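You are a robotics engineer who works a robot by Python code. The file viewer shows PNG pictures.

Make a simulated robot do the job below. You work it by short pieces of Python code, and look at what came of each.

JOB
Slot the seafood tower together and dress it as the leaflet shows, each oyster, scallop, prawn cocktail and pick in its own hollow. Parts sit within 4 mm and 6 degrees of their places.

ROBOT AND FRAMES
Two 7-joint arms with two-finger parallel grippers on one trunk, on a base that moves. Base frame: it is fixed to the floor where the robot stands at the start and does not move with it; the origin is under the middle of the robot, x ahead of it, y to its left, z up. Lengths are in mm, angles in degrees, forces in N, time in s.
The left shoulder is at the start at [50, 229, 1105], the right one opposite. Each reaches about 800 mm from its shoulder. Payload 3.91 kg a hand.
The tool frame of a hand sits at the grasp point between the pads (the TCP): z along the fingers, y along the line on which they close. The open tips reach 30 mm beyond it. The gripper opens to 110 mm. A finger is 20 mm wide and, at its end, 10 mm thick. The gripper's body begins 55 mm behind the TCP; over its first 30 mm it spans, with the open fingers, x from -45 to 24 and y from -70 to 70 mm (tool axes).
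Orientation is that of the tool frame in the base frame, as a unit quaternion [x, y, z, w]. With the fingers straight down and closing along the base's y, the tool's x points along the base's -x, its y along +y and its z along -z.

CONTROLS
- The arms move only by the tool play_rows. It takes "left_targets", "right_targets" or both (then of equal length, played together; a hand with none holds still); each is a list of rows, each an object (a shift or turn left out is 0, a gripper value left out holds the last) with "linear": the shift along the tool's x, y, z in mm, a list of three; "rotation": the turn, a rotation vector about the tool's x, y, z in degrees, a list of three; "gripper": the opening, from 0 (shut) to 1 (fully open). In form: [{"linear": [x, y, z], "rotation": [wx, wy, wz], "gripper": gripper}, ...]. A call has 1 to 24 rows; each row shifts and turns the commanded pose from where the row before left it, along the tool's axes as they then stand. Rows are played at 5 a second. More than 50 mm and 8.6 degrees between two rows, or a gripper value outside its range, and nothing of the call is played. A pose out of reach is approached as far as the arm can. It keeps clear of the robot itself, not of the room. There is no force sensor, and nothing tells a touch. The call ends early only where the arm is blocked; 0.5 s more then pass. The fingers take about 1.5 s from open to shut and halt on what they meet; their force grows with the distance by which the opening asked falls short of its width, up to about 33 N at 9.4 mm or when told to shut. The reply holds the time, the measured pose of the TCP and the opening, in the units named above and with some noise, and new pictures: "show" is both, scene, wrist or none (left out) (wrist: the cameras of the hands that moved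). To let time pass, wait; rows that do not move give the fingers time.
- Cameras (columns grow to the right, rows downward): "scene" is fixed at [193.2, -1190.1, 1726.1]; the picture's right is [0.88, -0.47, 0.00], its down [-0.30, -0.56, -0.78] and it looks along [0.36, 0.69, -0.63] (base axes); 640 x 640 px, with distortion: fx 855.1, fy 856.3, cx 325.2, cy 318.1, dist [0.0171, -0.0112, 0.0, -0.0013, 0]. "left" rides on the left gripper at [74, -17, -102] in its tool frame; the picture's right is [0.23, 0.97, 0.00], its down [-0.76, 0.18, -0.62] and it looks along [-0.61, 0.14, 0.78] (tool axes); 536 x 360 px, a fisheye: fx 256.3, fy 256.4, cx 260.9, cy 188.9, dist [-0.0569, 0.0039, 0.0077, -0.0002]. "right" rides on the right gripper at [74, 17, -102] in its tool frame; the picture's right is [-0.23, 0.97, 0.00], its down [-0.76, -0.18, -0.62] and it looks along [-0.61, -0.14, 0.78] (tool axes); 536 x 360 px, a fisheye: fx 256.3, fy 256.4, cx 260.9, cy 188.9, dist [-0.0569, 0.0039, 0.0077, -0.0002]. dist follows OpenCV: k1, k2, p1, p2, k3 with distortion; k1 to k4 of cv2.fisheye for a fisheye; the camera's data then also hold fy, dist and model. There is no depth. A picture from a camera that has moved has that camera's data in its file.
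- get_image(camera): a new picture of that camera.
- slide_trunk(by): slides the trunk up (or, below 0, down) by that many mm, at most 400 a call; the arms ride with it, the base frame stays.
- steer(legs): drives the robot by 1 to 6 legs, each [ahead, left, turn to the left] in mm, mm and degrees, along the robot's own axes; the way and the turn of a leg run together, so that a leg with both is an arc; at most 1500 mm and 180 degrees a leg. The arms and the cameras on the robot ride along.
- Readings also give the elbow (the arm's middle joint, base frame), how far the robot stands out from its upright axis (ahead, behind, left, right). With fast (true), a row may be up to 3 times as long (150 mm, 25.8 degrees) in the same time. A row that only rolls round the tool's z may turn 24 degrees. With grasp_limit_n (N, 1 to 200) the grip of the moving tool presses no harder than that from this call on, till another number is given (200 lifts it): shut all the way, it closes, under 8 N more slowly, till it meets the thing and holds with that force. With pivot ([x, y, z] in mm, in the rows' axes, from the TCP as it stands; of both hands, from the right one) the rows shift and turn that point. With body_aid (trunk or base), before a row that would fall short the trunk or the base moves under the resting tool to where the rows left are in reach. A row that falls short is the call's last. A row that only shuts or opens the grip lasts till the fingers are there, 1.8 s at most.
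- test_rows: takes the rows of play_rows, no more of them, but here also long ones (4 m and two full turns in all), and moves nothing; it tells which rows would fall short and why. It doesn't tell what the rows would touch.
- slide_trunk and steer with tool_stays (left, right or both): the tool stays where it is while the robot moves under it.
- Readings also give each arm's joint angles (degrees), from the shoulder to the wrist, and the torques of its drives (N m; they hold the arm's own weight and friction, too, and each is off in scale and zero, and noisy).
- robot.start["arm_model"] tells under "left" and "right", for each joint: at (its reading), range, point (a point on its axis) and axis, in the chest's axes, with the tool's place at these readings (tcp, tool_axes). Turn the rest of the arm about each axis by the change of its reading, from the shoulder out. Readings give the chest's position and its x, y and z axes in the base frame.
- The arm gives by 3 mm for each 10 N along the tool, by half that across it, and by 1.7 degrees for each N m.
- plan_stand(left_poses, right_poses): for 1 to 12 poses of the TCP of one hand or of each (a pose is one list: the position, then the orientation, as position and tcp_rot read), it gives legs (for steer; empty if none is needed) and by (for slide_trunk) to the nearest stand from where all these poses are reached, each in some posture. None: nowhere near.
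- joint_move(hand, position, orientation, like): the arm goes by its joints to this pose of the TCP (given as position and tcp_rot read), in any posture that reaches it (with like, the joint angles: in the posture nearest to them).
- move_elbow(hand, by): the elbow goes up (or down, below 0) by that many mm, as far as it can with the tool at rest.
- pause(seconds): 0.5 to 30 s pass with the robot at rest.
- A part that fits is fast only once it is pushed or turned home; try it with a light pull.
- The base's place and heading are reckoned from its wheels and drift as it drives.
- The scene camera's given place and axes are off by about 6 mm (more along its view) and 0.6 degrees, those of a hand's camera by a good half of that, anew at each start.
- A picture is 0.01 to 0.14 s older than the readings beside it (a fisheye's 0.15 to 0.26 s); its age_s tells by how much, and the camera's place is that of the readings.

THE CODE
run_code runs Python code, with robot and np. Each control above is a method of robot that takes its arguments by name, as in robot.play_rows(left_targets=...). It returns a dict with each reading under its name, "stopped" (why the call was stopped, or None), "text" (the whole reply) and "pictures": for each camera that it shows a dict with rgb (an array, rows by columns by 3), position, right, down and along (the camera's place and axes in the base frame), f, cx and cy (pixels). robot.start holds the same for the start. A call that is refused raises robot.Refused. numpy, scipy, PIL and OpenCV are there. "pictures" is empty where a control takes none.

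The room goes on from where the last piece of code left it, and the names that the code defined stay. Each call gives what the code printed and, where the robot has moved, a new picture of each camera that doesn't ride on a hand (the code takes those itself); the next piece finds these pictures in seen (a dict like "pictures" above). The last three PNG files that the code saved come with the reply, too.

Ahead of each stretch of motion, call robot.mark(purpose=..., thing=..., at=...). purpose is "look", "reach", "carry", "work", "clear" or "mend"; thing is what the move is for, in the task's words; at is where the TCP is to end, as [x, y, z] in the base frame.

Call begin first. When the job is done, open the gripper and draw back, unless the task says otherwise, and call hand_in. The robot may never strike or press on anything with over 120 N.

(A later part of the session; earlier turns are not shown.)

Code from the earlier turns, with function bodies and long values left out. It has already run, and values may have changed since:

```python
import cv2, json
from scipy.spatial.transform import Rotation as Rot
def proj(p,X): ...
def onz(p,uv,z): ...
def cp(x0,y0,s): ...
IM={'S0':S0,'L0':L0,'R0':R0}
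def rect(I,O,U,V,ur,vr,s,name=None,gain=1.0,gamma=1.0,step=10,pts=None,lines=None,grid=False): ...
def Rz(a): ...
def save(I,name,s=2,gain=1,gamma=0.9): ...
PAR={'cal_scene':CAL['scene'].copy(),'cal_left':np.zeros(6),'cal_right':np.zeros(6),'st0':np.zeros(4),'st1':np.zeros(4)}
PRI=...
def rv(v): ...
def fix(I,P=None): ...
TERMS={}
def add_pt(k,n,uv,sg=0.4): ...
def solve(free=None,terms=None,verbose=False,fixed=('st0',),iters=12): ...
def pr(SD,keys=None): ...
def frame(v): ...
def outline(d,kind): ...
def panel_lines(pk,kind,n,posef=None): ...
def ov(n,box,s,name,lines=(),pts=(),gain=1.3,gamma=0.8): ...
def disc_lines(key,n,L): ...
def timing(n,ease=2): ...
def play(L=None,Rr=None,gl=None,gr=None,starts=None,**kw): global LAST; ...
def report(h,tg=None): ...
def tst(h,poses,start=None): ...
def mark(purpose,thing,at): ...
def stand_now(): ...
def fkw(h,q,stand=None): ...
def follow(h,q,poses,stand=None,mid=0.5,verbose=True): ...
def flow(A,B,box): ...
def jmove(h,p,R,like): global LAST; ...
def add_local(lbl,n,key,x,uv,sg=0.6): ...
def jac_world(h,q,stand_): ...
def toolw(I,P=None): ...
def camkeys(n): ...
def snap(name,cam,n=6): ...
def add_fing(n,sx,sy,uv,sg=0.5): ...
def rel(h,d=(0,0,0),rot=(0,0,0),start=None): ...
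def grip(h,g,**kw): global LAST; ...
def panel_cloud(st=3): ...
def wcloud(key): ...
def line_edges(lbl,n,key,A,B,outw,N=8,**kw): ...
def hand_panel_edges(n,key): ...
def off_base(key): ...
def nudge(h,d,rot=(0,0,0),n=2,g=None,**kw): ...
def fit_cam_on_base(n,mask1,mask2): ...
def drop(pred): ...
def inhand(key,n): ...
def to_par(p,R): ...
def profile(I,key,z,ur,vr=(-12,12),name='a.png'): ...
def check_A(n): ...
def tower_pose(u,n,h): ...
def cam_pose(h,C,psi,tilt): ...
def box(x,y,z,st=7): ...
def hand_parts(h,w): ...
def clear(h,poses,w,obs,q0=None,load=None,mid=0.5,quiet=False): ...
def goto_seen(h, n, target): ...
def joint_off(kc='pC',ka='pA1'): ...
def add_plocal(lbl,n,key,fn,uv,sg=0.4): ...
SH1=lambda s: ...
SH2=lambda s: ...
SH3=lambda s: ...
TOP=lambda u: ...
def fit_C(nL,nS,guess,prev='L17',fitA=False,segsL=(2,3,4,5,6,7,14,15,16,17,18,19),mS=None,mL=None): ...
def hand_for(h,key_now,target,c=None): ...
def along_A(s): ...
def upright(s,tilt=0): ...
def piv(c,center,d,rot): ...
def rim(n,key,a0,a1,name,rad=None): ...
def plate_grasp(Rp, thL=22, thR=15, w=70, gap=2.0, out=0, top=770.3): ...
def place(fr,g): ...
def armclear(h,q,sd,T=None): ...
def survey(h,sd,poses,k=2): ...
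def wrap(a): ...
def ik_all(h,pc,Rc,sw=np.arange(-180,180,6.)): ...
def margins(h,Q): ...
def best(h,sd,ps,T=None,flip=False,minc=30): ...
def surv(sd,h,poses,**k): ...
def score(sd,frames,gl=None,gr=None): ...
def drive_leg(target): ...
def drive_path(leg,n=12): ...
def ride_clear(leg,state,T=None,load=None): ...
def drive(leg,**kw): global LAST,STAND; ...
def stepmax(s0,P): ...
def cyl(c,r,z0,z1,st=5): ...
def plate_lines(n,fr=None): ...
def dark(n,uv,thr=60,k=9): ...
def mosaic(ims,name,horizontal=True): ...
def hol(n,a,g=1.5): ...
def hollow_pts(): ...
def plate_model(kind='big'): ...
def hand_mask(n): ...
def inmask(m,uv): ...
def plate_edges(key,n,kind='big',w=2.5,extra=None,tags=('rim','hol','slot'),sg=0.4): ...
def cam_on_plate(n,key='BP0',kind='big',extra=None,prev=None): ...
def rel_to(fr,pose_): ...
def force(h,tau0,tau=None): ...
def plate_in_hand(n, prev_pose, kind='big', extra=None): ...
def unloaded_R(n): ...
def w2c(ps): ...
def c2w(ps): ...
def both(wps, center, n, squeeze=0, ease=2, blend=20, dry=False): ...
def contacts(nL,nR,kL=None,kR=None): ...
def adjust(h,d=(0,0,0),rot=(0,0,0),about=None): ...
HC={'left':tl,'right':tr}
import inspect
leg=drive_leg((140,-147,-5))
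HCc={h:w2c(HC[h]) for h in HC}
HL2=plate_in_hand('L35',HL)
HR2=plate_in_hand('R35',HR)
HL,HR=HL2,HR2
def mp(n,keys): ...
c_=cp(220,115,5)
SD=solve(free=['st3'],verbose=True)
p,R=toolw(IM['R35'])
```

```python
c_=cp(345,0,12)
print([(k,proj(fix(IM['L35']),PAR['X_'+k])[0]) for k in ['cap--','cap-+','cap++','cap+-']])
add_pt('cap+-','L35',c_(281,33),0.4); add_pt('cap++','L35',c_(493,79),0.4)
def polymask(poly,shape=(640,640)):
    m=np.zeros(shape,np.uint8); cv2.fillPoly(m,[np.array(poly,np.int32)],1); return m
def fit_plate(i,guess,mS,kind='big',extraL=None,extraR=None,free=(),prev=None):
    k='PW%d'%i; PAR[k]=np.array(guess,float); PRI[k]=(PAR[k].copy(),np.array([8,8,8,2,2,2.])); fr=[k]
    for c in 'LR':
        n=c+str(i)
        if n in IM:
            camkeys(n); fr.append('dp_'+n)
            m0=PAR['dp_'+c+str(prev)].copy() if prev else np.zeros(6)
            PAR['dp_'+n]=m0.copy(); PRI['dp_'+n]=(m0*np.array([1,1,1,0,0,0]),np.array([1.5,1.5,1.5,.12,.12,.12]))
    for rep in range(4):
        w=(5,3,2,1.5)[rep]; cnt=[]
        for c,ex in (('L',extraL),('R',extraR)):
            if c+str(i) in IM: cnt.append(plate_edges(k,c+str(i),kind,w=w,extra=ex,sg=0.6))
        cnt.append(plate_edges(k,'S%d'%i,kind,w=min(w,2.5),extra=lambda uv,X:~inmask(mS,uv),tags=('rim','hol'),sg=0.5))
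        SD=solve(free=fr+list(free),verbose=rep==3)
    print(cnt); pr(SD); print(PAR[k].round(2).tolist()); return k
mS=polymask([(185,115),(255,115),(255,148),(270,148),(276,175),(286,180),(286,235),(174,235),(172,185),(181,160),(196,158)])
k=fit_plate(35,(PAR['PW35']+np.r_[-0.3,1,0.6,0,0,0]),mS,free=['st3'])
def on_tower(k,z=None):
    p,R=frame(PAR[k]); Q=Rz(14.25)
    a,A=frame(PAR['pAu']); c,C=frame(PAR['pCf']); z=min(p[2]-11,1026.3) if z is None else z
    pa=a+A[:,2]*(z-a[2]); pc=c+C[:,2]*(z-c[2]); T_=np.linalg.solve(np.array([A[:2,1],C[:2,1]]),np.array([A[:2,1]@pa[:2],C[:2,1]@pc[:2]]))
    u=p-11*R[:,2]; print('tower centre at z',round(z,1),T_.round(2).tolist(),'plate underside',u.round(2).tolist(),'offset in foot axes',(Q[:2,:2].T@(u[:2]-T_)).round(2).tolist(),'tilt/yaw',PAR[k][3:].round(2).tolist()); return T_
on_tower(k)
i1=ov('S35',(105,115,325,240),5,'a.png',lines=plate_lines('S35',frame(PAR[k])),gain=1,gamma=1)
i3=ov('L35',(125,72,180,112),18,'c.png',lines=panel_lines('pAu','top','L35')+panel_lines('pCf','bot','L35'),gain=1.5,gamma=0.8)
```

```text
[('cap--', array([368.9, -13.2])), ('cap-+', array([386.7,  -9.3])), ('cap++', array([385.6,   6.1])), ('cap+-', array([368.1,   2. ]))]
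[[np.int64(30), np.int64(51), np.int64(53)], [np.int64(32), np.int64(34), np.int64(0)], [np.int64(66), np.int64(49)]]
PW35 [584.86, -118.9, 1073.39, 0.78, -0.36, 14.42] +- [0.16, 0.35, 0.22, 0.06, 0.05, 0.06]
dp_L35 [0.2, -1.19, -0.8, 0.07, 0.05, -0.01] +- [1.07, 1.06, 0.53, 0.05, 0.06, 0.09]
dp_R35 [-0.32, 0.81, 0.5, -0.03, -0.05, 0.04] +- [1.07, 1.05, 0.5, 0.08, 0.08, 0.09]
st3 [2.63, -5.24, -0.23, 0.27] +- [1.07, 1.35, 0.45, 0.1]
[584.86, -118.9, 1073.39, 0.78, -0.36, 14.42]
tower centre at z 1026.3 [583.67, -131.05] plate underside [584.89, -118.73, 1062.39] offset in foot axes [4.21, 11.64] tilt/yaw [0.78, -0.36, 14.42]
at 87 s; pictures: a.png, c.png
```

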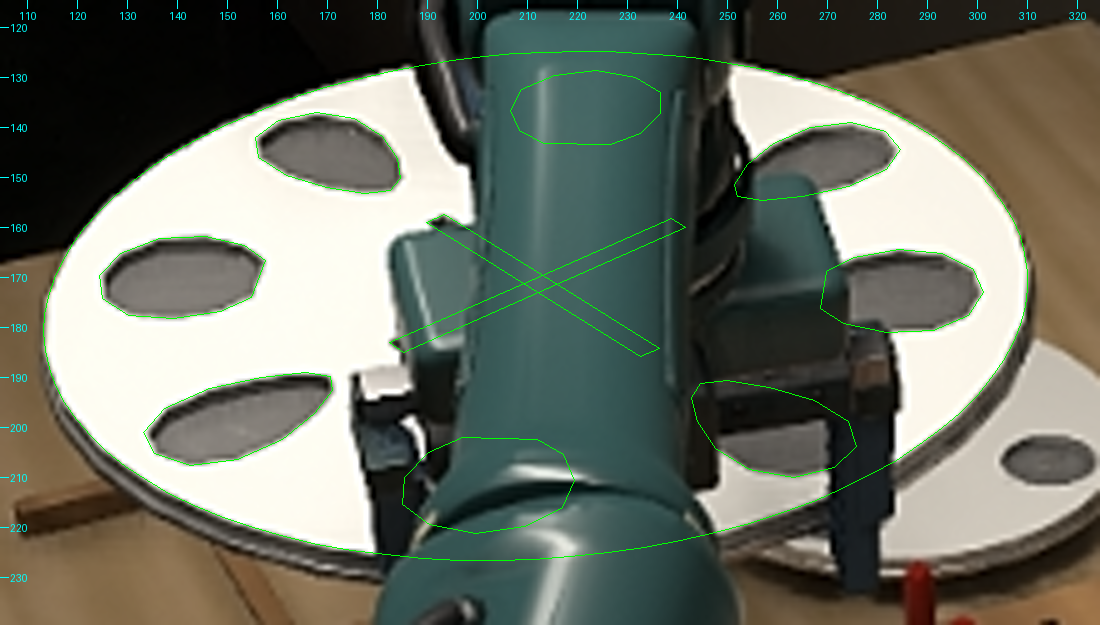

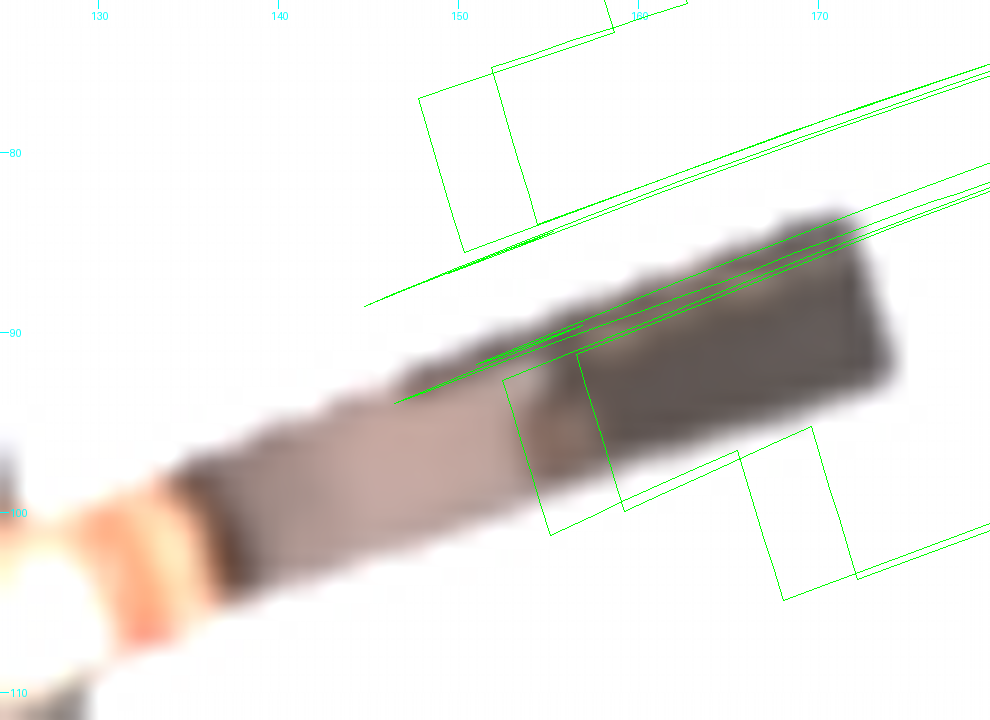

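```python
def plate_to(k,xy,z_under,yaw=14.15,tilt=(0.1,0),n=4,dry=False,via=None,**kw):
    p,R=frame(PAR[k]); Rt=frame(np.r_[0,0,0,tilt[0],tilt[1],yaw])[1]; pt=np.array([xy[0],xy[1],z_under])+11*Rt[:,2]
    r_=Rot.from_matrix(Rt@R.T).as_rotvec(degrees=True); d=pt-p; print('shift',d.round(2),'rot',r_.round(2))
    wps=[(d,r_)] if via is None else [(np.r_[d[:2],via],r_),(d,r_)]
    if not dry: mark('carry','big plate',HC['right'][0]+d)
    both(wps,p,n,dry=dry,**kw); return to_par(pt,Rt)
plate_to('PW35',(583.67,-131.05),1031.5,dry=True)
g=plate_to('PW35',(583.67,-131.05),1031.5,n=5)
snap('S36','scene'); snap('L36','left'); snap('R36','right')
HL2=plate_in_hand('L36',HL); HR2=plate_in_hand('R36',HR); contacts('L36','R36')
save(IM['L36'],'b.png',s=2)
i1=ov('S36',(105,125,325,260),5,'a.png',lines=plate_lines('S36',frame(g)),gain=1,gamma=1)
i3=ov('L36',(105,72,180,122),14,'c.png',lines=panel_lines('pAu','top','L36')+panel_lines('pCf','bot','L36'),gain=1.5,gamma=0.8)
```

```text
shift [ -1.2 -12.2 -30.9] rot [-0.7  0.2 -0.3]
every row is in reach
every row is in reach
shift [ -1.2 -12.2 -30.9] rot [-0.7  0.2 -0.3]
left t=88.2 at [ 611.6  -14.3 1067.8] ypr [-12.88, -1.24, -20.62] read-cam [-1.   0.4 -0.2] w=72.7 err [ -5.1 -14.5  -2.9] [1.5, -0.4, 0.5]
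    q [93.3, 45.5, -68.5, 96.6, -70.9, 97.5, -131.8] tau [15.22, -7.62, 9.36, 1.22, 2.59, -2.8, -0.06] elbow [455.1, 278.2, 1124.2] chest z 1104.8
right t=88.2 at [ 550.3 -281.6 1054.4] ypr [-102.8, 13.93, 1.53] read-cam [-0.7  1.6 -0.1] w=110.0 err [ -3.5 -14.9   0.9] [-0.93, 0.34, -0.24]
    q [109.5, 41.5, -88.4, 108.1, -69.6, 85.1, -13.6] tau [10.66, -5.07, 6.72, -1.04, 1.04, -4.65, 0.2] elbow [379.3, -575.1, 1187.7] chest z 1104.8
L36 plate [583.77, -133.84, 1043.64, -0.26, -0.01, 14.11] slip (world axes) [-0.66, 0.19, 1.11] [-0.39, -0.08, -0.23]
R36 plate [585.17, -132.94, 1042.69, -0.3, -0.01, 14.01] slip (world axes) [-0.12, 0.14, -1.09] [-0.55, 0.01, -0.03]
L36 ['hook 4.5 r 149.0', 'hook 6.8 r 148.4', 'hook 6.5 r 148.8', 'hook 6.7 r 148.5', 'hook 6.8 r 148.9']
at 88 s; pictures: scene, b.png, a.png, c.png
```

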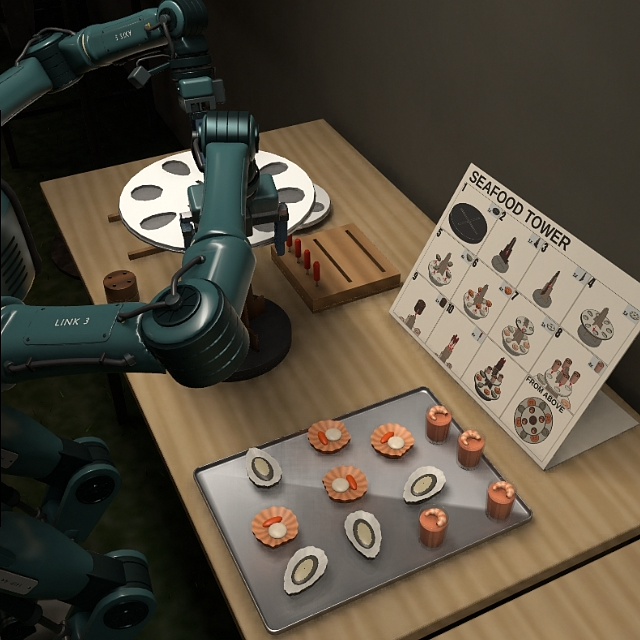

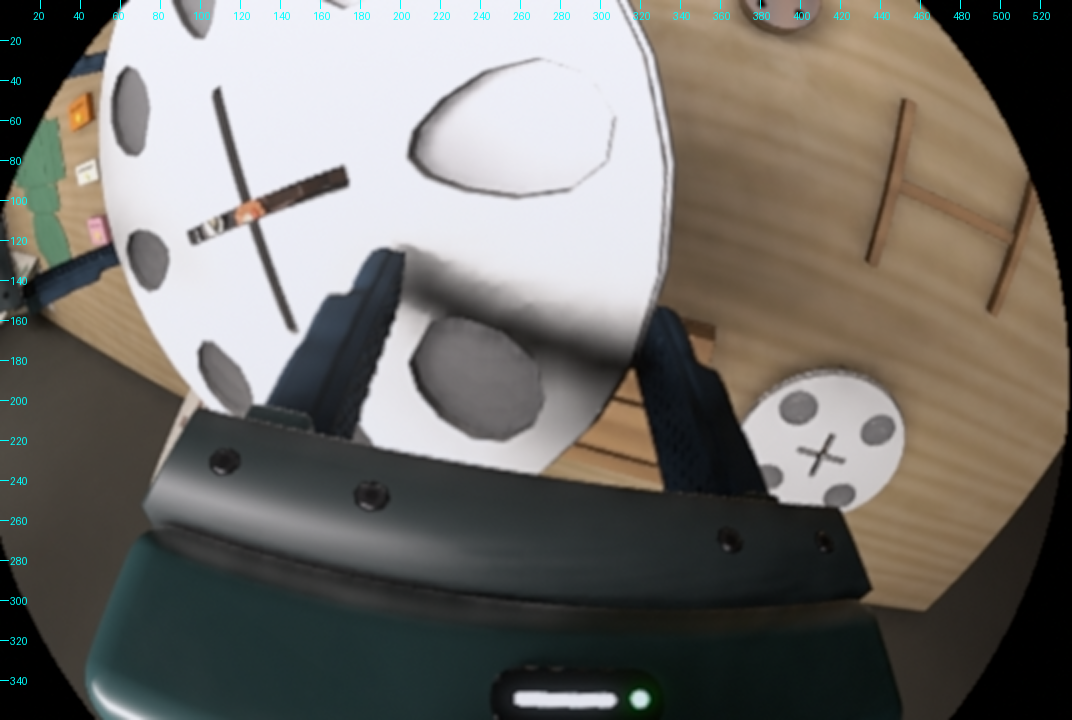

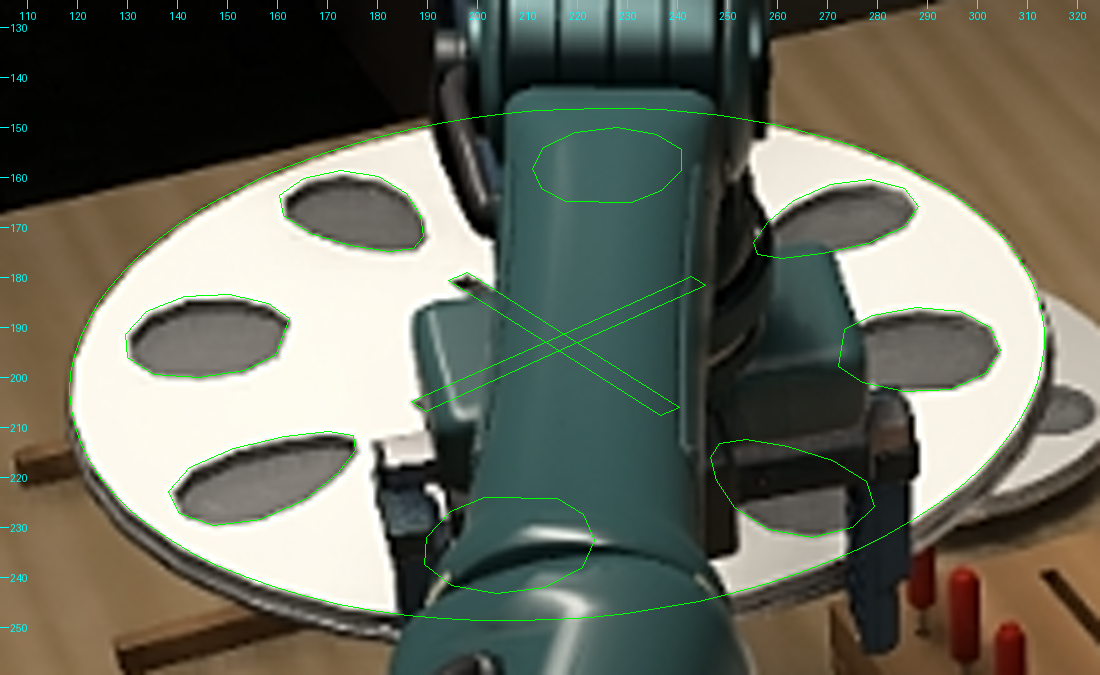

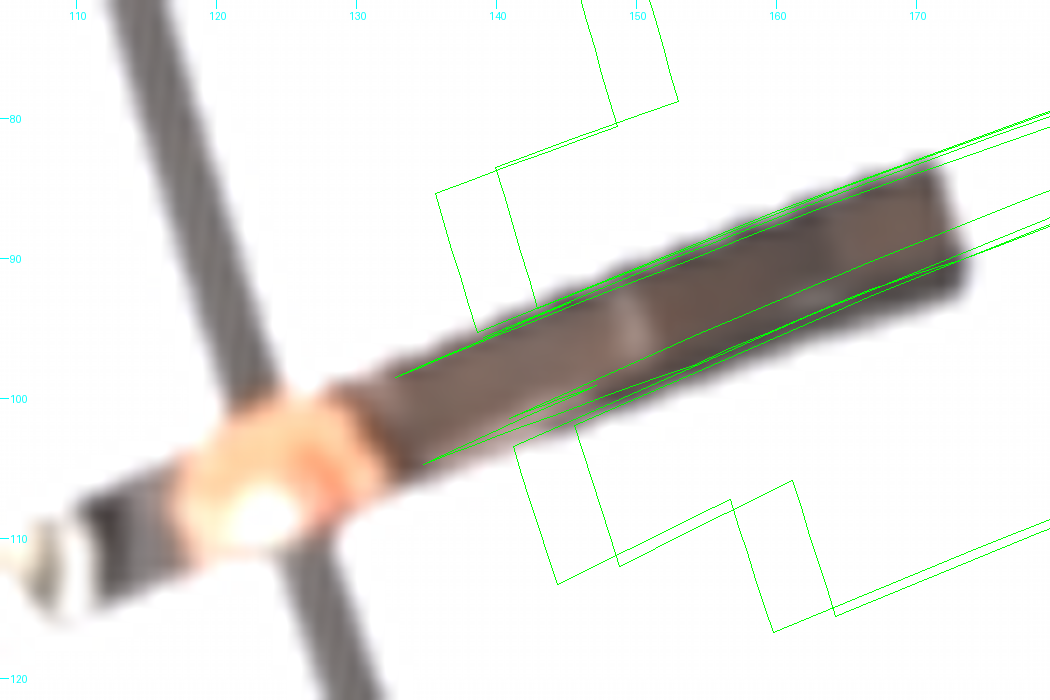

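```python
HL,HR=HL2,HR2
def track(k,n0,n1,r=9,uv0=None,S=6):
    # warp a patch round map point k from picture n0 to n1 through the level plane, then match
    X=PAR['X_'+k]; F0=fix(IM[n0]); F1=fix(IM[n1]); u1=proj(F1,X)[0]
    g=np.arange(-r,r+.01,0.5); uu,vv=np.meshgrid(g,g); px=np.stack([uu.ravel(),vv.ravel()],1)+u1
    Xs=np.array([onz(F1,q,X[2]) for q in px]); u0=proj(F0,Xs).reshape(len(g),len(g),2).astype(np.float32)
    T=cv2.remap(np.asarray(IM[n0]['rgb'],np.float32),u0[...,0],u0[...,1],cv2.INTER_CUBIC,borderMode=cv2.BORDER_REPLICATE)
    g2=np.arange(-r-S,r+S+.01,0.5); uu,vv=np.meshgrid(g2,g2)
    W_=cv2.remap(np.asarray(IM[n1]['rgb'],np.float32),(uu+u1[0]).astype(np.float32),(vv+u1[1]).astype(np.float32),cv2.INTER_CUBIC,borderMode=cv2.BORDER_REPLICATE)
    m=cv2.matchTemplate(W_,T,cv2.TM_CCOEFF_NORMED); j,i=np.unravel_index(m.argmax(),m.shape)
    if i in(0,m.shape[1]-1) or j in (0,m.shape[0]-1): return None,0
    dx=0.5*(m[j,i-1]-m[j,i+1])/(m[j,i-1]-2*m[j,i]+m[j,i+1]); dy=0.5*(m[j-1,i]-m[j+1,i])/(m[j-1,i]-2*m[j,i]+m[j+1,i])
    d=np.array([i+dx,j+dy])*0.5-S
    res=TERMS[('pt',k,n0)][1](PAR) if ('pt',k,n0) in TERMS else None
    return u1+d,m.max()
def track_all(n0,n1,ks,r=9,minc=0.85,sg=0.4):
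    for k in ks:
        uv,c=track(k,n0,n1,r if not k.startswith('cap') else 4)
        if uv is not None and c>minc: add_pt(k,n1,uv,sg)
        print(k,None if uv is None else (uv-proj(fix(IM[n1]),PAR['X_'+k])[0]).round(2).tolist(),round(float(c),2),end='; ')
    print()
track_all('L35','L36',['sp_c','sp_h--','sp_h-+','cap+-','cap++'],r=12); track_all('R35','R36',['oyA','sc1','sc3'],r=9)
mS=polymask([(188,135),(260,135),(260,170),(273,170),(280,200),(290,203),(290,258),(178,258),(177,208),(185,182),(200,180)])
k=fit_plate(36,g,mS,free=['st3','PW35','dp_L35','dp_R35'],prev=35); on_tower(k)
i3=ov('L36',(120,75,180,115),16,'c.png',lines=panel_lines('pAu','top','L36')+panel_lines('pCf','bot','L36'),gain=2.0,gamma=0.9)
i3=ov('L36',(120,75,180,115),16,'b.png',gain=2.0,gamma=0.9)
```

```text
Traceback (most recent call last):
  File "code95", line 22, in <module>
    track_all('L35','L36',['sp_c','sp_h--','sp_h-+','cap+-','cap++'],r=12); track_all('R35','R36',['oyA','sc1','sc3'],r=9)
    ~~~~~~~~~^^^^^^^^^^^^^^^^^^^^^^^^^^^^^^^^^^^^^^^^^^^^^^^^^^^^^^^^^^^^^
  File "code95", line 18, in track_all
    uv,c=track(k,n0,n1,r if not k.startswith('cap') else 4)
         ~~~~~^^^^^^^^^^^^^^^^^^^^^^^^^^^^^^^^^^^^^^^^^^^^^
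  File "code95", line 6, in track
    Xs=np.array([onz(F1,q,X[2]) for q in px]); u0=proj(F0,Xs).reshape(len(g),len(g),2).astype(np.float32)
                                                  ~~~~^^^^^^^
  File "code4", line 12, in proj
    r=np.hypot(c[:,0],c[:,1])+1e-12; th=np.arctan2(r,c[:,2])
                      ~^^^^^
IndexError: index 1 is out of bounds for axis 1 with size 1
at 88 s; pictures: none, as the robot has not moved
```

```python
def track(k,n0,n1,r=9,uv0=None,S=6):
    X=PAR['X_'+k]; F0=fix(IM[n0]); F1=fix(IM[n1]); u1=proj(F1,X)[0]
    g=np.arange(-r,r+.01,0.5); uu,vv=np.meshgrid(g,g); px=np.stack([uu.ravel(),vv.ravel()],1)+u1
    Xs=np.asarray(onz(F1,px,X[2])).reshape(-1,3); u0=proj(F0,Xs).reshape(len(g),len(g),2).astype(np.float32)
    if ('pt',k,n0) in TERMS:
        ks,f=TERMS[('pt',k,n0)]; cl=inspect.getclosurevars(f).nonlocals; u0=u0+(cl['uv']-proj(F0,X)[0]).astype(np.float32)
    T=cv2.remap(np.asarray(IM[n0]['rgb'],np.float32),u0[...,0],u0[...,1],cv2.INTER_CUBIC,borderMode=cv2.BORDER_REPLICATE)
    g2=np.arange(-r-S,r+S+.01,0.5); uu,vv=np.meshgrid(g2,g2)
    W_=cv2.remap(np.asarray(IM[n1]['rgb'],np.float32),(uu+u1[0]).astype(np.float32),(vv+u1[1]).astype(np.float32),cv2.INTER_CUBIC,borderMode=cv2.BORDER_REPLICATE)
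    m=cv2.matchTemplate(W_,T,cv2.TM_CCOEFF_NORMED); j,i=np.unravel_index(m.argmax(),m.shape)
    if i in(0,m.shape[1]-1) or j in (0,m.shape[0]-1): return None,0
    dx=0.5*(m[j,i-1]-m[j,i+1])/(m[j,i-1]-2*m[j,i]+m[j,i+1]); dy=0.5*(m[j-1,i]-m[j+1,i])/(m[j-1,i]-2*m[j,i]+m[j+1,i])
    return u1+np.array([i+dx,j+dy])*0.5-S,m.max()
track_all('L35','L36',['sp_c','sp_h--','sp_h-+','cap+-','cap++'],r=12); track_all('R35','R36',['oyA','sc1','sc3'],r=9)
mS=polymask([(188,135),(260,135),(260,170),(273,170),(280,200),(290,203),(290,258),(178,258),(177,208),(185,182),(200,180)])
k=fit_plate(36,g,mS,free=['st3','PW35','dp_L35','dp_R35'],prev=35); on_tower(k)
i3=ov('L36',(120,75,180,115),16,'c.png',lines=panel_lines('pAu','top','L36')+panel_lines('pCf','bot','L36'),gain=2.0,gamma=0.9)
i3=ov('L36',(120,75,180,115),16,'b.png',gain=2.0,gamma=0.9)
```

```text
sp_c [-1.0, -0.79] 0.99; sp_h-- [-0.92, -0.61] 0.99; sp_h-+ [-0.68, -0.37] 0.99; cap+- [-1.65, -0.44] 0.85; cap++ [-1.42, -0.61] 0.99; 
oyA [0.09, -0.04] 0.97; sc1 [0.17, -0.01] 0.99; sc3 [-0.53, 0.02] 0.98; 
[[np.int64(31), np.int64(52), np.int64(54)], [np.int64(32), np.int64(32), np.int64(0)], [np.int64(66), np.int64(48)]]
PW36 [583.71, -132.2, 1042.41, -0.14, -0.02, 14.11] +- [0.15, 0.31, 0.21, 0.06, 0.05, 0.06]
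dp_L36 [0.29, 0.84, -0.83, 0.13, -0.07, -0.05] +- [0.77, 0.78, 0.5, 0.05, 0.06, 0.07]
dp_R36 [-1.04, 0.08, -0.2, -0.09, -0.05, 0.11] +- [0.78, 0.79, 0.46, 0.07, 0.08, 0.08]
st3 [2.35, -4.85, -0.3, 0.31] +- [0.76, 0.96, 0.42, 0.07]
PW35 [584.88, -118.83, 1073.35, 0.78, -0.35, 14.43] +- [0.15, 0.34, 0.21, 0.06, 0.05, 0.06]
dp_L35 [0.57, -1.86, -0.78, 0.06, 0.05, -0.04] +- [0.78, 0.78, 0.5, 0.05, 0.06, 0.07]
dp_R35 [-0.09, 0.17, 0.55, -0.04, -0.05, 0.01] +- [0.78, 0.79, 0.47, 0.08, 0.08, 0.08]
[583.71, -132.2, 1042.41, -0.14, -0.02, 14.11]
tower centre at z 1026.3 [583.67, -131.05] plate underside [583.72, -132.23, 1031.41] offset in foot axes [-0.24, -1.16] tilt/yaw [-0.14, -0.02, 14.11]
at 88 s; pictures: c.png, b.png
```

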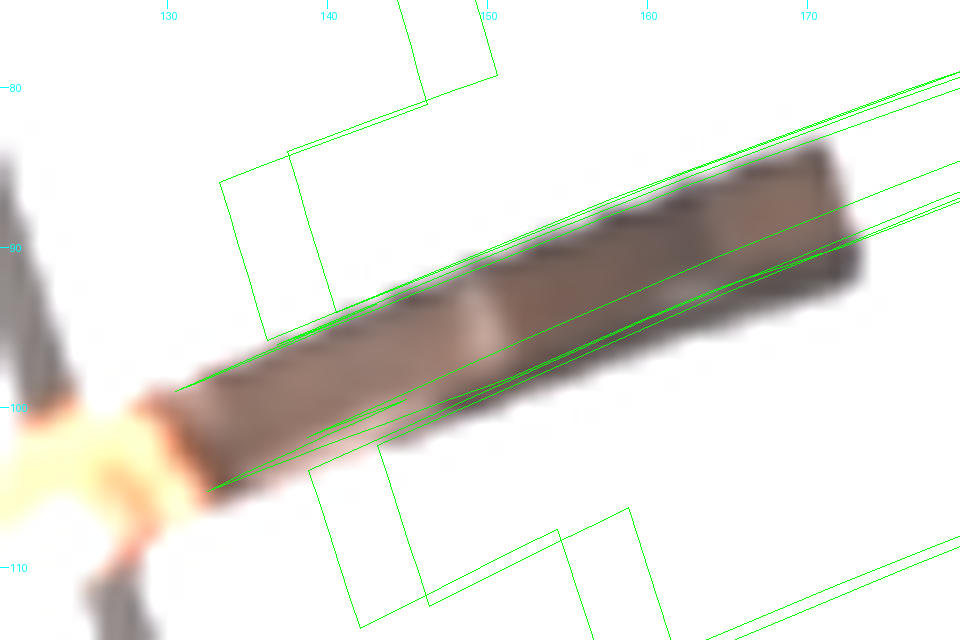

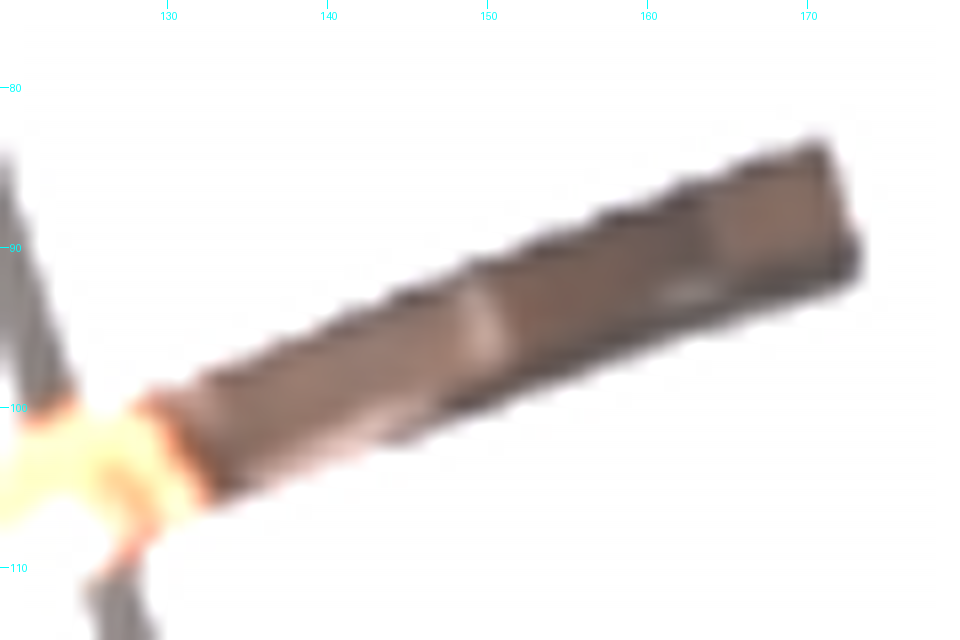

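```python
p,R=frame(PAR['PW36']); F=fix(IM['L36']); print('cam in plate frame',(R.T@(F['position']-p)).round(1))
def slot_view(n,k,z,name,ur=(-40,40),vr=(-14,14),s=14,gain=2.0):
    p,R=frame(PAR[k]); F=fix(IM[n]); c=R.T@(F['position']-p); O=p+R[:,2]*(z-p[2]); L=[]
    for zz in (0,-11):
        f=(z-p[2]-c[2])/(zz-c[2])
        for x in(-3.5,3.5):
            q=[c+(np.array([x,y,zz])-c)*f for y in(-53,53)]; L.append([(a[1],-a[0]) for a in q])
    L.append([(-12.5,-3),(12.5,-3),(12.5,3),(-12.5,3),(-12.5,-3)])
    return rect(IM[n],O,R[:,1],-R[:,0],ur,vr,s,name,gain=gain,gamma=0.9,step=5,lines=L[2:]), rect(IM[n],O,R[:,1],-R[:,0],ur,vr,s,name,gain=gain,gamma=0.9,step=5)
a,b_=slot_view('L36','PW36',1026.3,'a.png',ur=(-25,45)); a2,b2_=slot_view('L36','PW36',1010.7,'a.png',ur=(-25,45))
mosaic([a,b_,b2_],'a.png',False)
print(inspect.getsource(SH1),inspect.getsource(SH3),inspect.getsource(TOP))
```

```text
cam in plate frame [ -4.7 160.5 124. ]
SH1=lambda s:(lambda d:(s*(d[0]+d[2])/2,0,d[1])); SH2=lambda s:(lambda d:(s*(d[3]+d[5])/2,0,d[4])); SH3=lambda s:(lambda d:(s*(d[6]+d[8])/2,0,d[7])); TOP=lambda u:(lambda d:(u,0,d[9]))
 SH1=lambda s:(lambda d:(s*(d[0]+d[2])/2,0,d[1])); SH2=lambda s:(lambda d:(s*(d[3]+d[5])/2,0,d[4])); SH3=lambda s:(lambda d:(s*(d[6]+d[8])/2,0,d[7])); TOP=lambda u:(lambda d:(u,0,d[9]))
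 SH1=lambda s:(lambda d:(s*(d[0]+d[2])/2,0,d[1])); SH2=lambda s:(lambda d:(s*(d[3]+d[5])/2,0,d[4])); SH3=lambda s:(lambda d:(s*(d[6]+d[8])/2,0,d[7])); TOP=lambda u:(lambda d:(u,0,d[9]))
at 88 s; pictures: a.png
```

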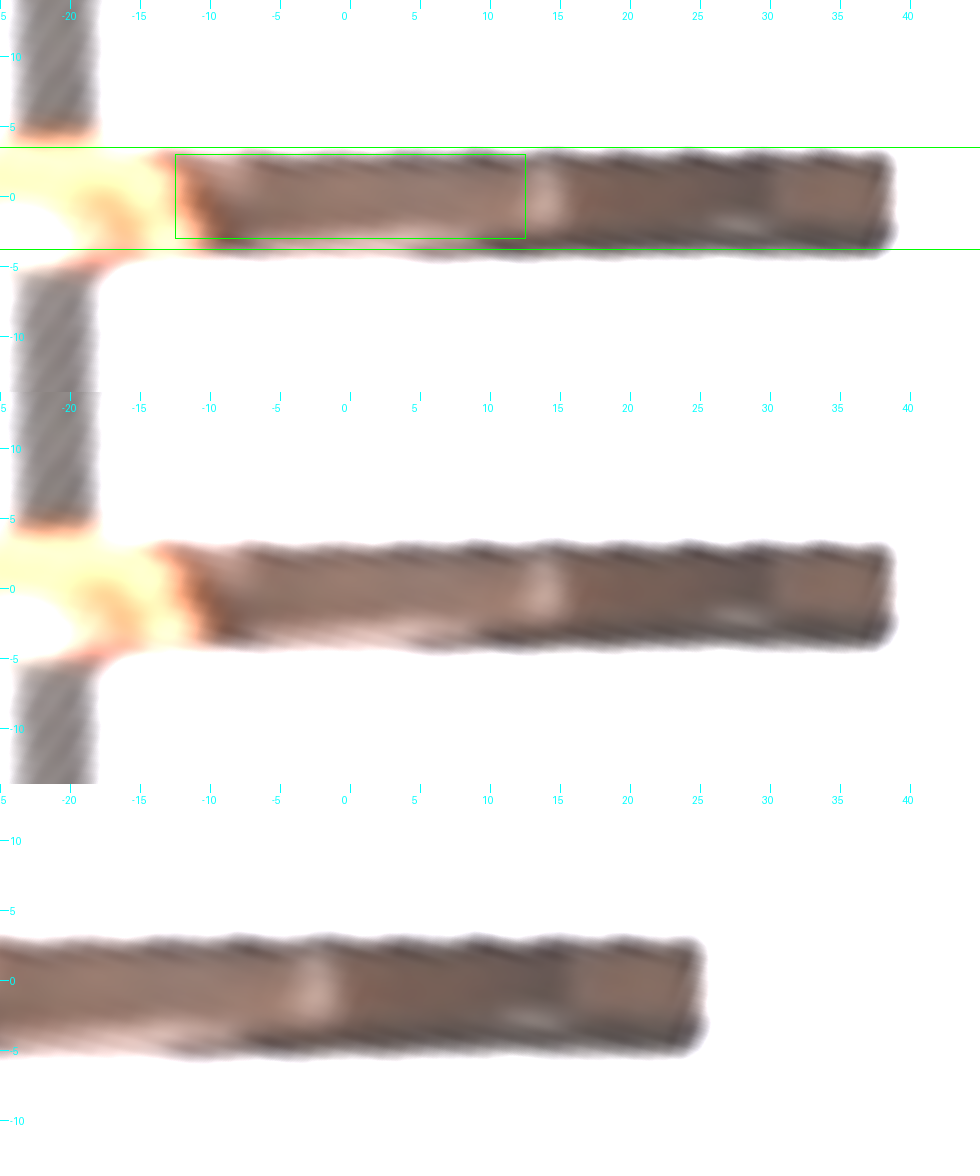

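```python
def plate_step(i,prev,g,mS,ks=(('L',['sp_c','sp_h--','sp_h-+','cap+-','cap++'],12),('R',['oyA','sc1','sc3'],9)),extraL=None):
    global HL,HR
    snap('S%d'%i,'scene',10); snap('L%d'%i,'left',10); snap('R%d'%i,'right',10)
    HL=plate_in_hand('L%d'%i,HL,extra=extraL); HR=plate_in_hand('R%d'%i,HR); contacts('L%d'%i,'R%d'%i)
    for c,kk,r in ks: track_all(c+str(prev),c+str(i),kk,r=r)
    k=fit_plate(i,g,mS,prev=prev,extraL=extraL); on_tower(k); return k
g=plate_to('PW36',(583.9,-130.95),1028.5,yaw=14.11,tilt=(-0.14,-0.02),n=2,ease=0)
k=plate_step(37,36,g,np.roll(mS,2,0))
a,b_=slot_view('L37',k,1026.3,'a.png',ur=(-25,45)); a2,b2_=slot_view('L37',k,1010.7,'a.png',ur=(-25,45))
mosaic([a,b_,b2_],'a.png',False)
```

```text
shift [ 0.2  1.3 -2.9] rot [-0. -0.  0.]
left t=88.8 at [ 609.9   -9.7 1064.2] ypr [-12.97, -1.27, -20.64] read-cam [-1.  -0.2 -0.4] w=72.7 err [ -6.9 -11.2  -3.7] [1.48, -0.42, 0.41]
    q [92.9, 45.9, -68.5, 97.0, -71.0, 97.3, -132.0] tau [15.36, -6.78, 9.45, 1.68, 2.66, -2.74, -0.07] elbow [456.1, 278.7, 1123.7] chest z 1104.8
right t=88.8 at [ 551.  -278.5 1051.2] ypr [-102.55, 13.73, 1.43] read-cam [-0.5 -0.1  0.2] w=110.0 err [ -3.  -13.2   0.5] [-1.11, 0.49, 0.04]
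    q [109.1, 41.1, -88.7, 108.0, -70.0, 84.9, -13.7] tau [10.68, -5.44, 6.76, -1.45, 0.97, -4.64, 0.27] elbow [380.0, -573.3, 1186.5] chest z 1104.8
L37 plate [582.37, -129.34, 1039.78, -0.21, -0.01, 14.16] slip (world axes) [0.43, -0.07, -0.27] [0.07, 0.03, 0.14]
R37 plate [585.05, -129.77, 1039.0, -0.39, 0.12, 14.3] slip (world axes) [-0.05, 0.02, 0.15] [0.06, -0.03, 0.01]
L37 ['hook 4.6 r 149.0', 'hook 6.7 r 148.3', 'hook 6.4 r 148.7', 'hook 6.6 r 148.4', 'hook 6.7 r 148.8']
sp_c [0.41, -0.99] 0.99; sp_h-- [0.72, -0.79] 0.99; sp_h-+ [0.66, -0.45] 1.0; cap+- [0.96, -0.37] 1.0; cap++ [1.08, -0.4] 0.99; 
oyA [0.0, -0.61] 0.99; sc1 [0.13, -1.03] 0.99; sc3 [-0.35, -1.28] 0.94; 
[[np.int64(31), np.int64(51), np.int64(54)], [np.int64(32), np.int64(32), np.int64(0)], [np.int64(66), np.int64(49)]]
PW37 [583.78, -130.8, 1039.08, -0.11, 0.02, 14.27] +- [0.15, 0.31, 0.21, 0.06, 0.05, 0.06]
dp_L37 [1.2, -1.46, -0.51, 0.08, -0.03, 0.08] +- [0.2, 0.32, 0.3, 0.05, 0.06, 0.05]
dp_R37 [-1.34, -0.89, -0.18, -0.08, -0.05, 0.02] +- [0.24, 0.33, 0.23, 0.07, 0.08, 0.06]
[583.78, -130.8, 1039.08, -0.11, 0.02, 14.27]
tower centre at z 1026.3 [583.67, -131.05] plate underside [583.79, -130.82, 1028.08] offset in foot axes [0.17, 0.19] tilt/yaw [-0.11, 0.02, 14.27]
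at 89 s; pictures: scene, a.png
```

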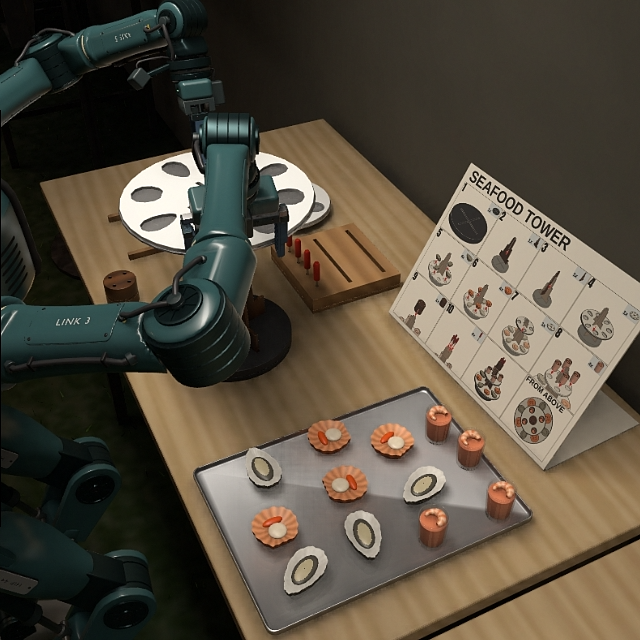

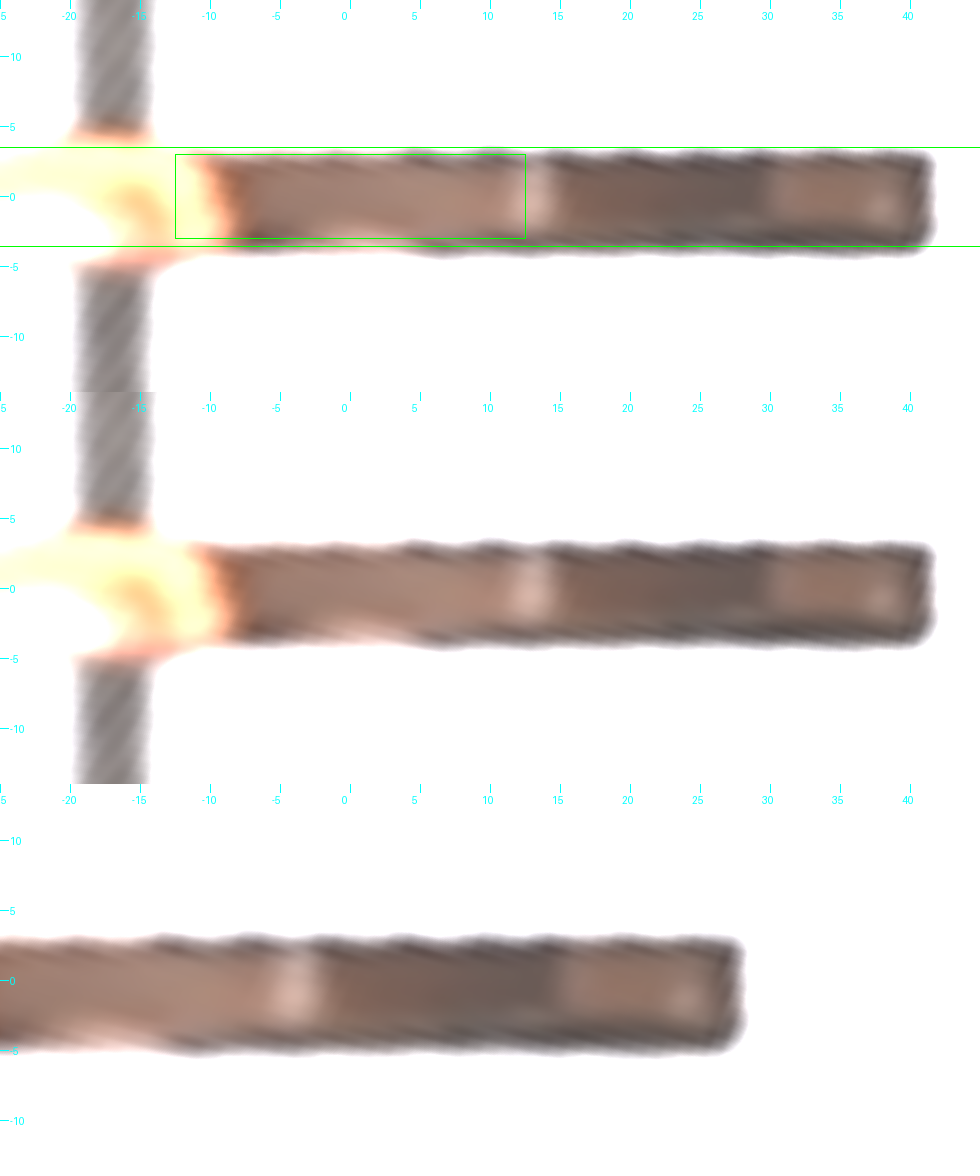

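```python
a,A=frame(PAR['pCf']); topc=a+A[:,2]*265
for n,I in IM.items():
    if I['cam']=='scene': continue
    F=fix(I); uv=proj(F,topc)[0]; d=np.linalg.norm(F['position']-topc)
    if 0<uv[0]<536 and 0<uv[1]<360 and int(n[1:])>=10: print(n,uv.round(0),round(d),(A.T@(F['position']-topc)).round(0))
ims=[]
for n in ('L24','L25','L26','S26'):
    uv=proj(fix(IM[n]),topc)[0].astype(int); r=40 if n[0]!='S' else 20
    try: ims.append(ov(n,(max(uv[0]-r,0),max(uv[1]-r,0),uv[0]+r,uv[1]+r),int(240/r),'a.png',gain=1.8))
    except Exception as e: print(n,e)
mosaic(ims,'a.png')
```

```text
R10 [263. 190.] 121 [-16. -74.  94.]
R11 [261. 203.] 115 [-18. -75.  86.]
R12 [265. 213.] 109 [-15. -74.  78.]
R13 [262. 135.] 174 [-16. -76. 156.]
R17 [286. 208.] 293 [-110.  -18.  271.]
L17 [233. 135.] 292 [213. 104. 170.]
L18 [234. 134.] 291 [212. 104. 170.]
L19 [234. 134.] 291 [212. 104. 170.]
L20 [234. 134.] 291 [212. 104. 170.]
L21 [234. 134.] 291 [212. 104. 170.]
L22 [234. 134.] 291 [212. 104. 170.]
L23 [235. 134.] 292 [212. 104. 172.]
L24 [235. 133.] 293 [212. 105. 173.]
L25 [235. 134.] 292 [213. 105. 171.]
L26 [386. 204.] 467 [377. 217. 170.]
L32 [ 48. 154.] 579 [ 533. -134.  180.]
R32 [453. 274.] 339 [289. -32. 174.]
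L33 [ 49. 152.] 578 [ 534. -133.  178.]
R33 [450. 271.] 340 [289. -30. 176.]
L34 [ 49. 152.] 578 [ 534. -133.  178.]
R34 [450. 271.] 340 [289. -30. 176.]
L35 [157.  87.] 246 [171.   2. 177.]
L36 [144.  97.] 214 [159.   5. 144.]
L37 [141.  98.] 213 [160.   5. 141.]
at 89 s; pictures: a.png
```

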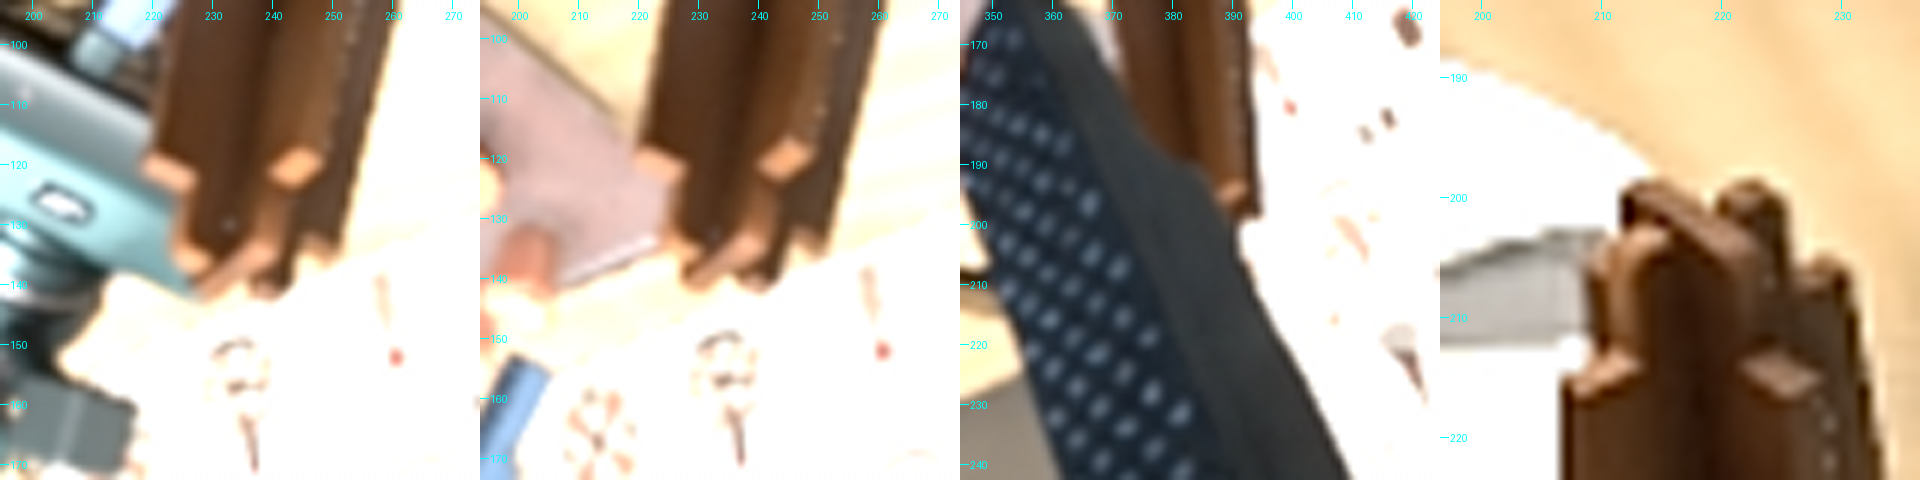

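```python
ims=[]
for n,key in (('R12','pAn'),('R13','pA1'),('L25','pCf')):
    a,A=frame(PAR[key]); F=fix(IM[n]); sd_=np.sign(A[:,1]@(F['position']-a))
    o=outline(PAR['pdim'],'top' if key!='pCf' else 'bot')
    ims.append(rect(IM[n],a+A[:,1]*sd_*3,A[:,0],A[:,2],(-30,30),(240,285),10,'a.png',gain=1.6,gamma=0.8,step=5,lines=[o]))
mosaic(ims,'a.png')
ims=[]
for n in ('L25','S26'):
    a,A=frame(PAR['pCf']); uv=proj(fix(IM[n]),topc)[0].astype(int); r=24 if n[0]!='S' else 18
    ims.append(ov(n,(uv[0]-r,uv[1]-r,uv[0]+r,uv[1]+r),int(432/r),'b.png',gain=1.5,lines=panel_lines('pAu','top',n)+panel_lines('pCf','bot',n)))
mosaic(ims,'b.png')
```

```text
at 89 s; pictures: a.png, b.png
```

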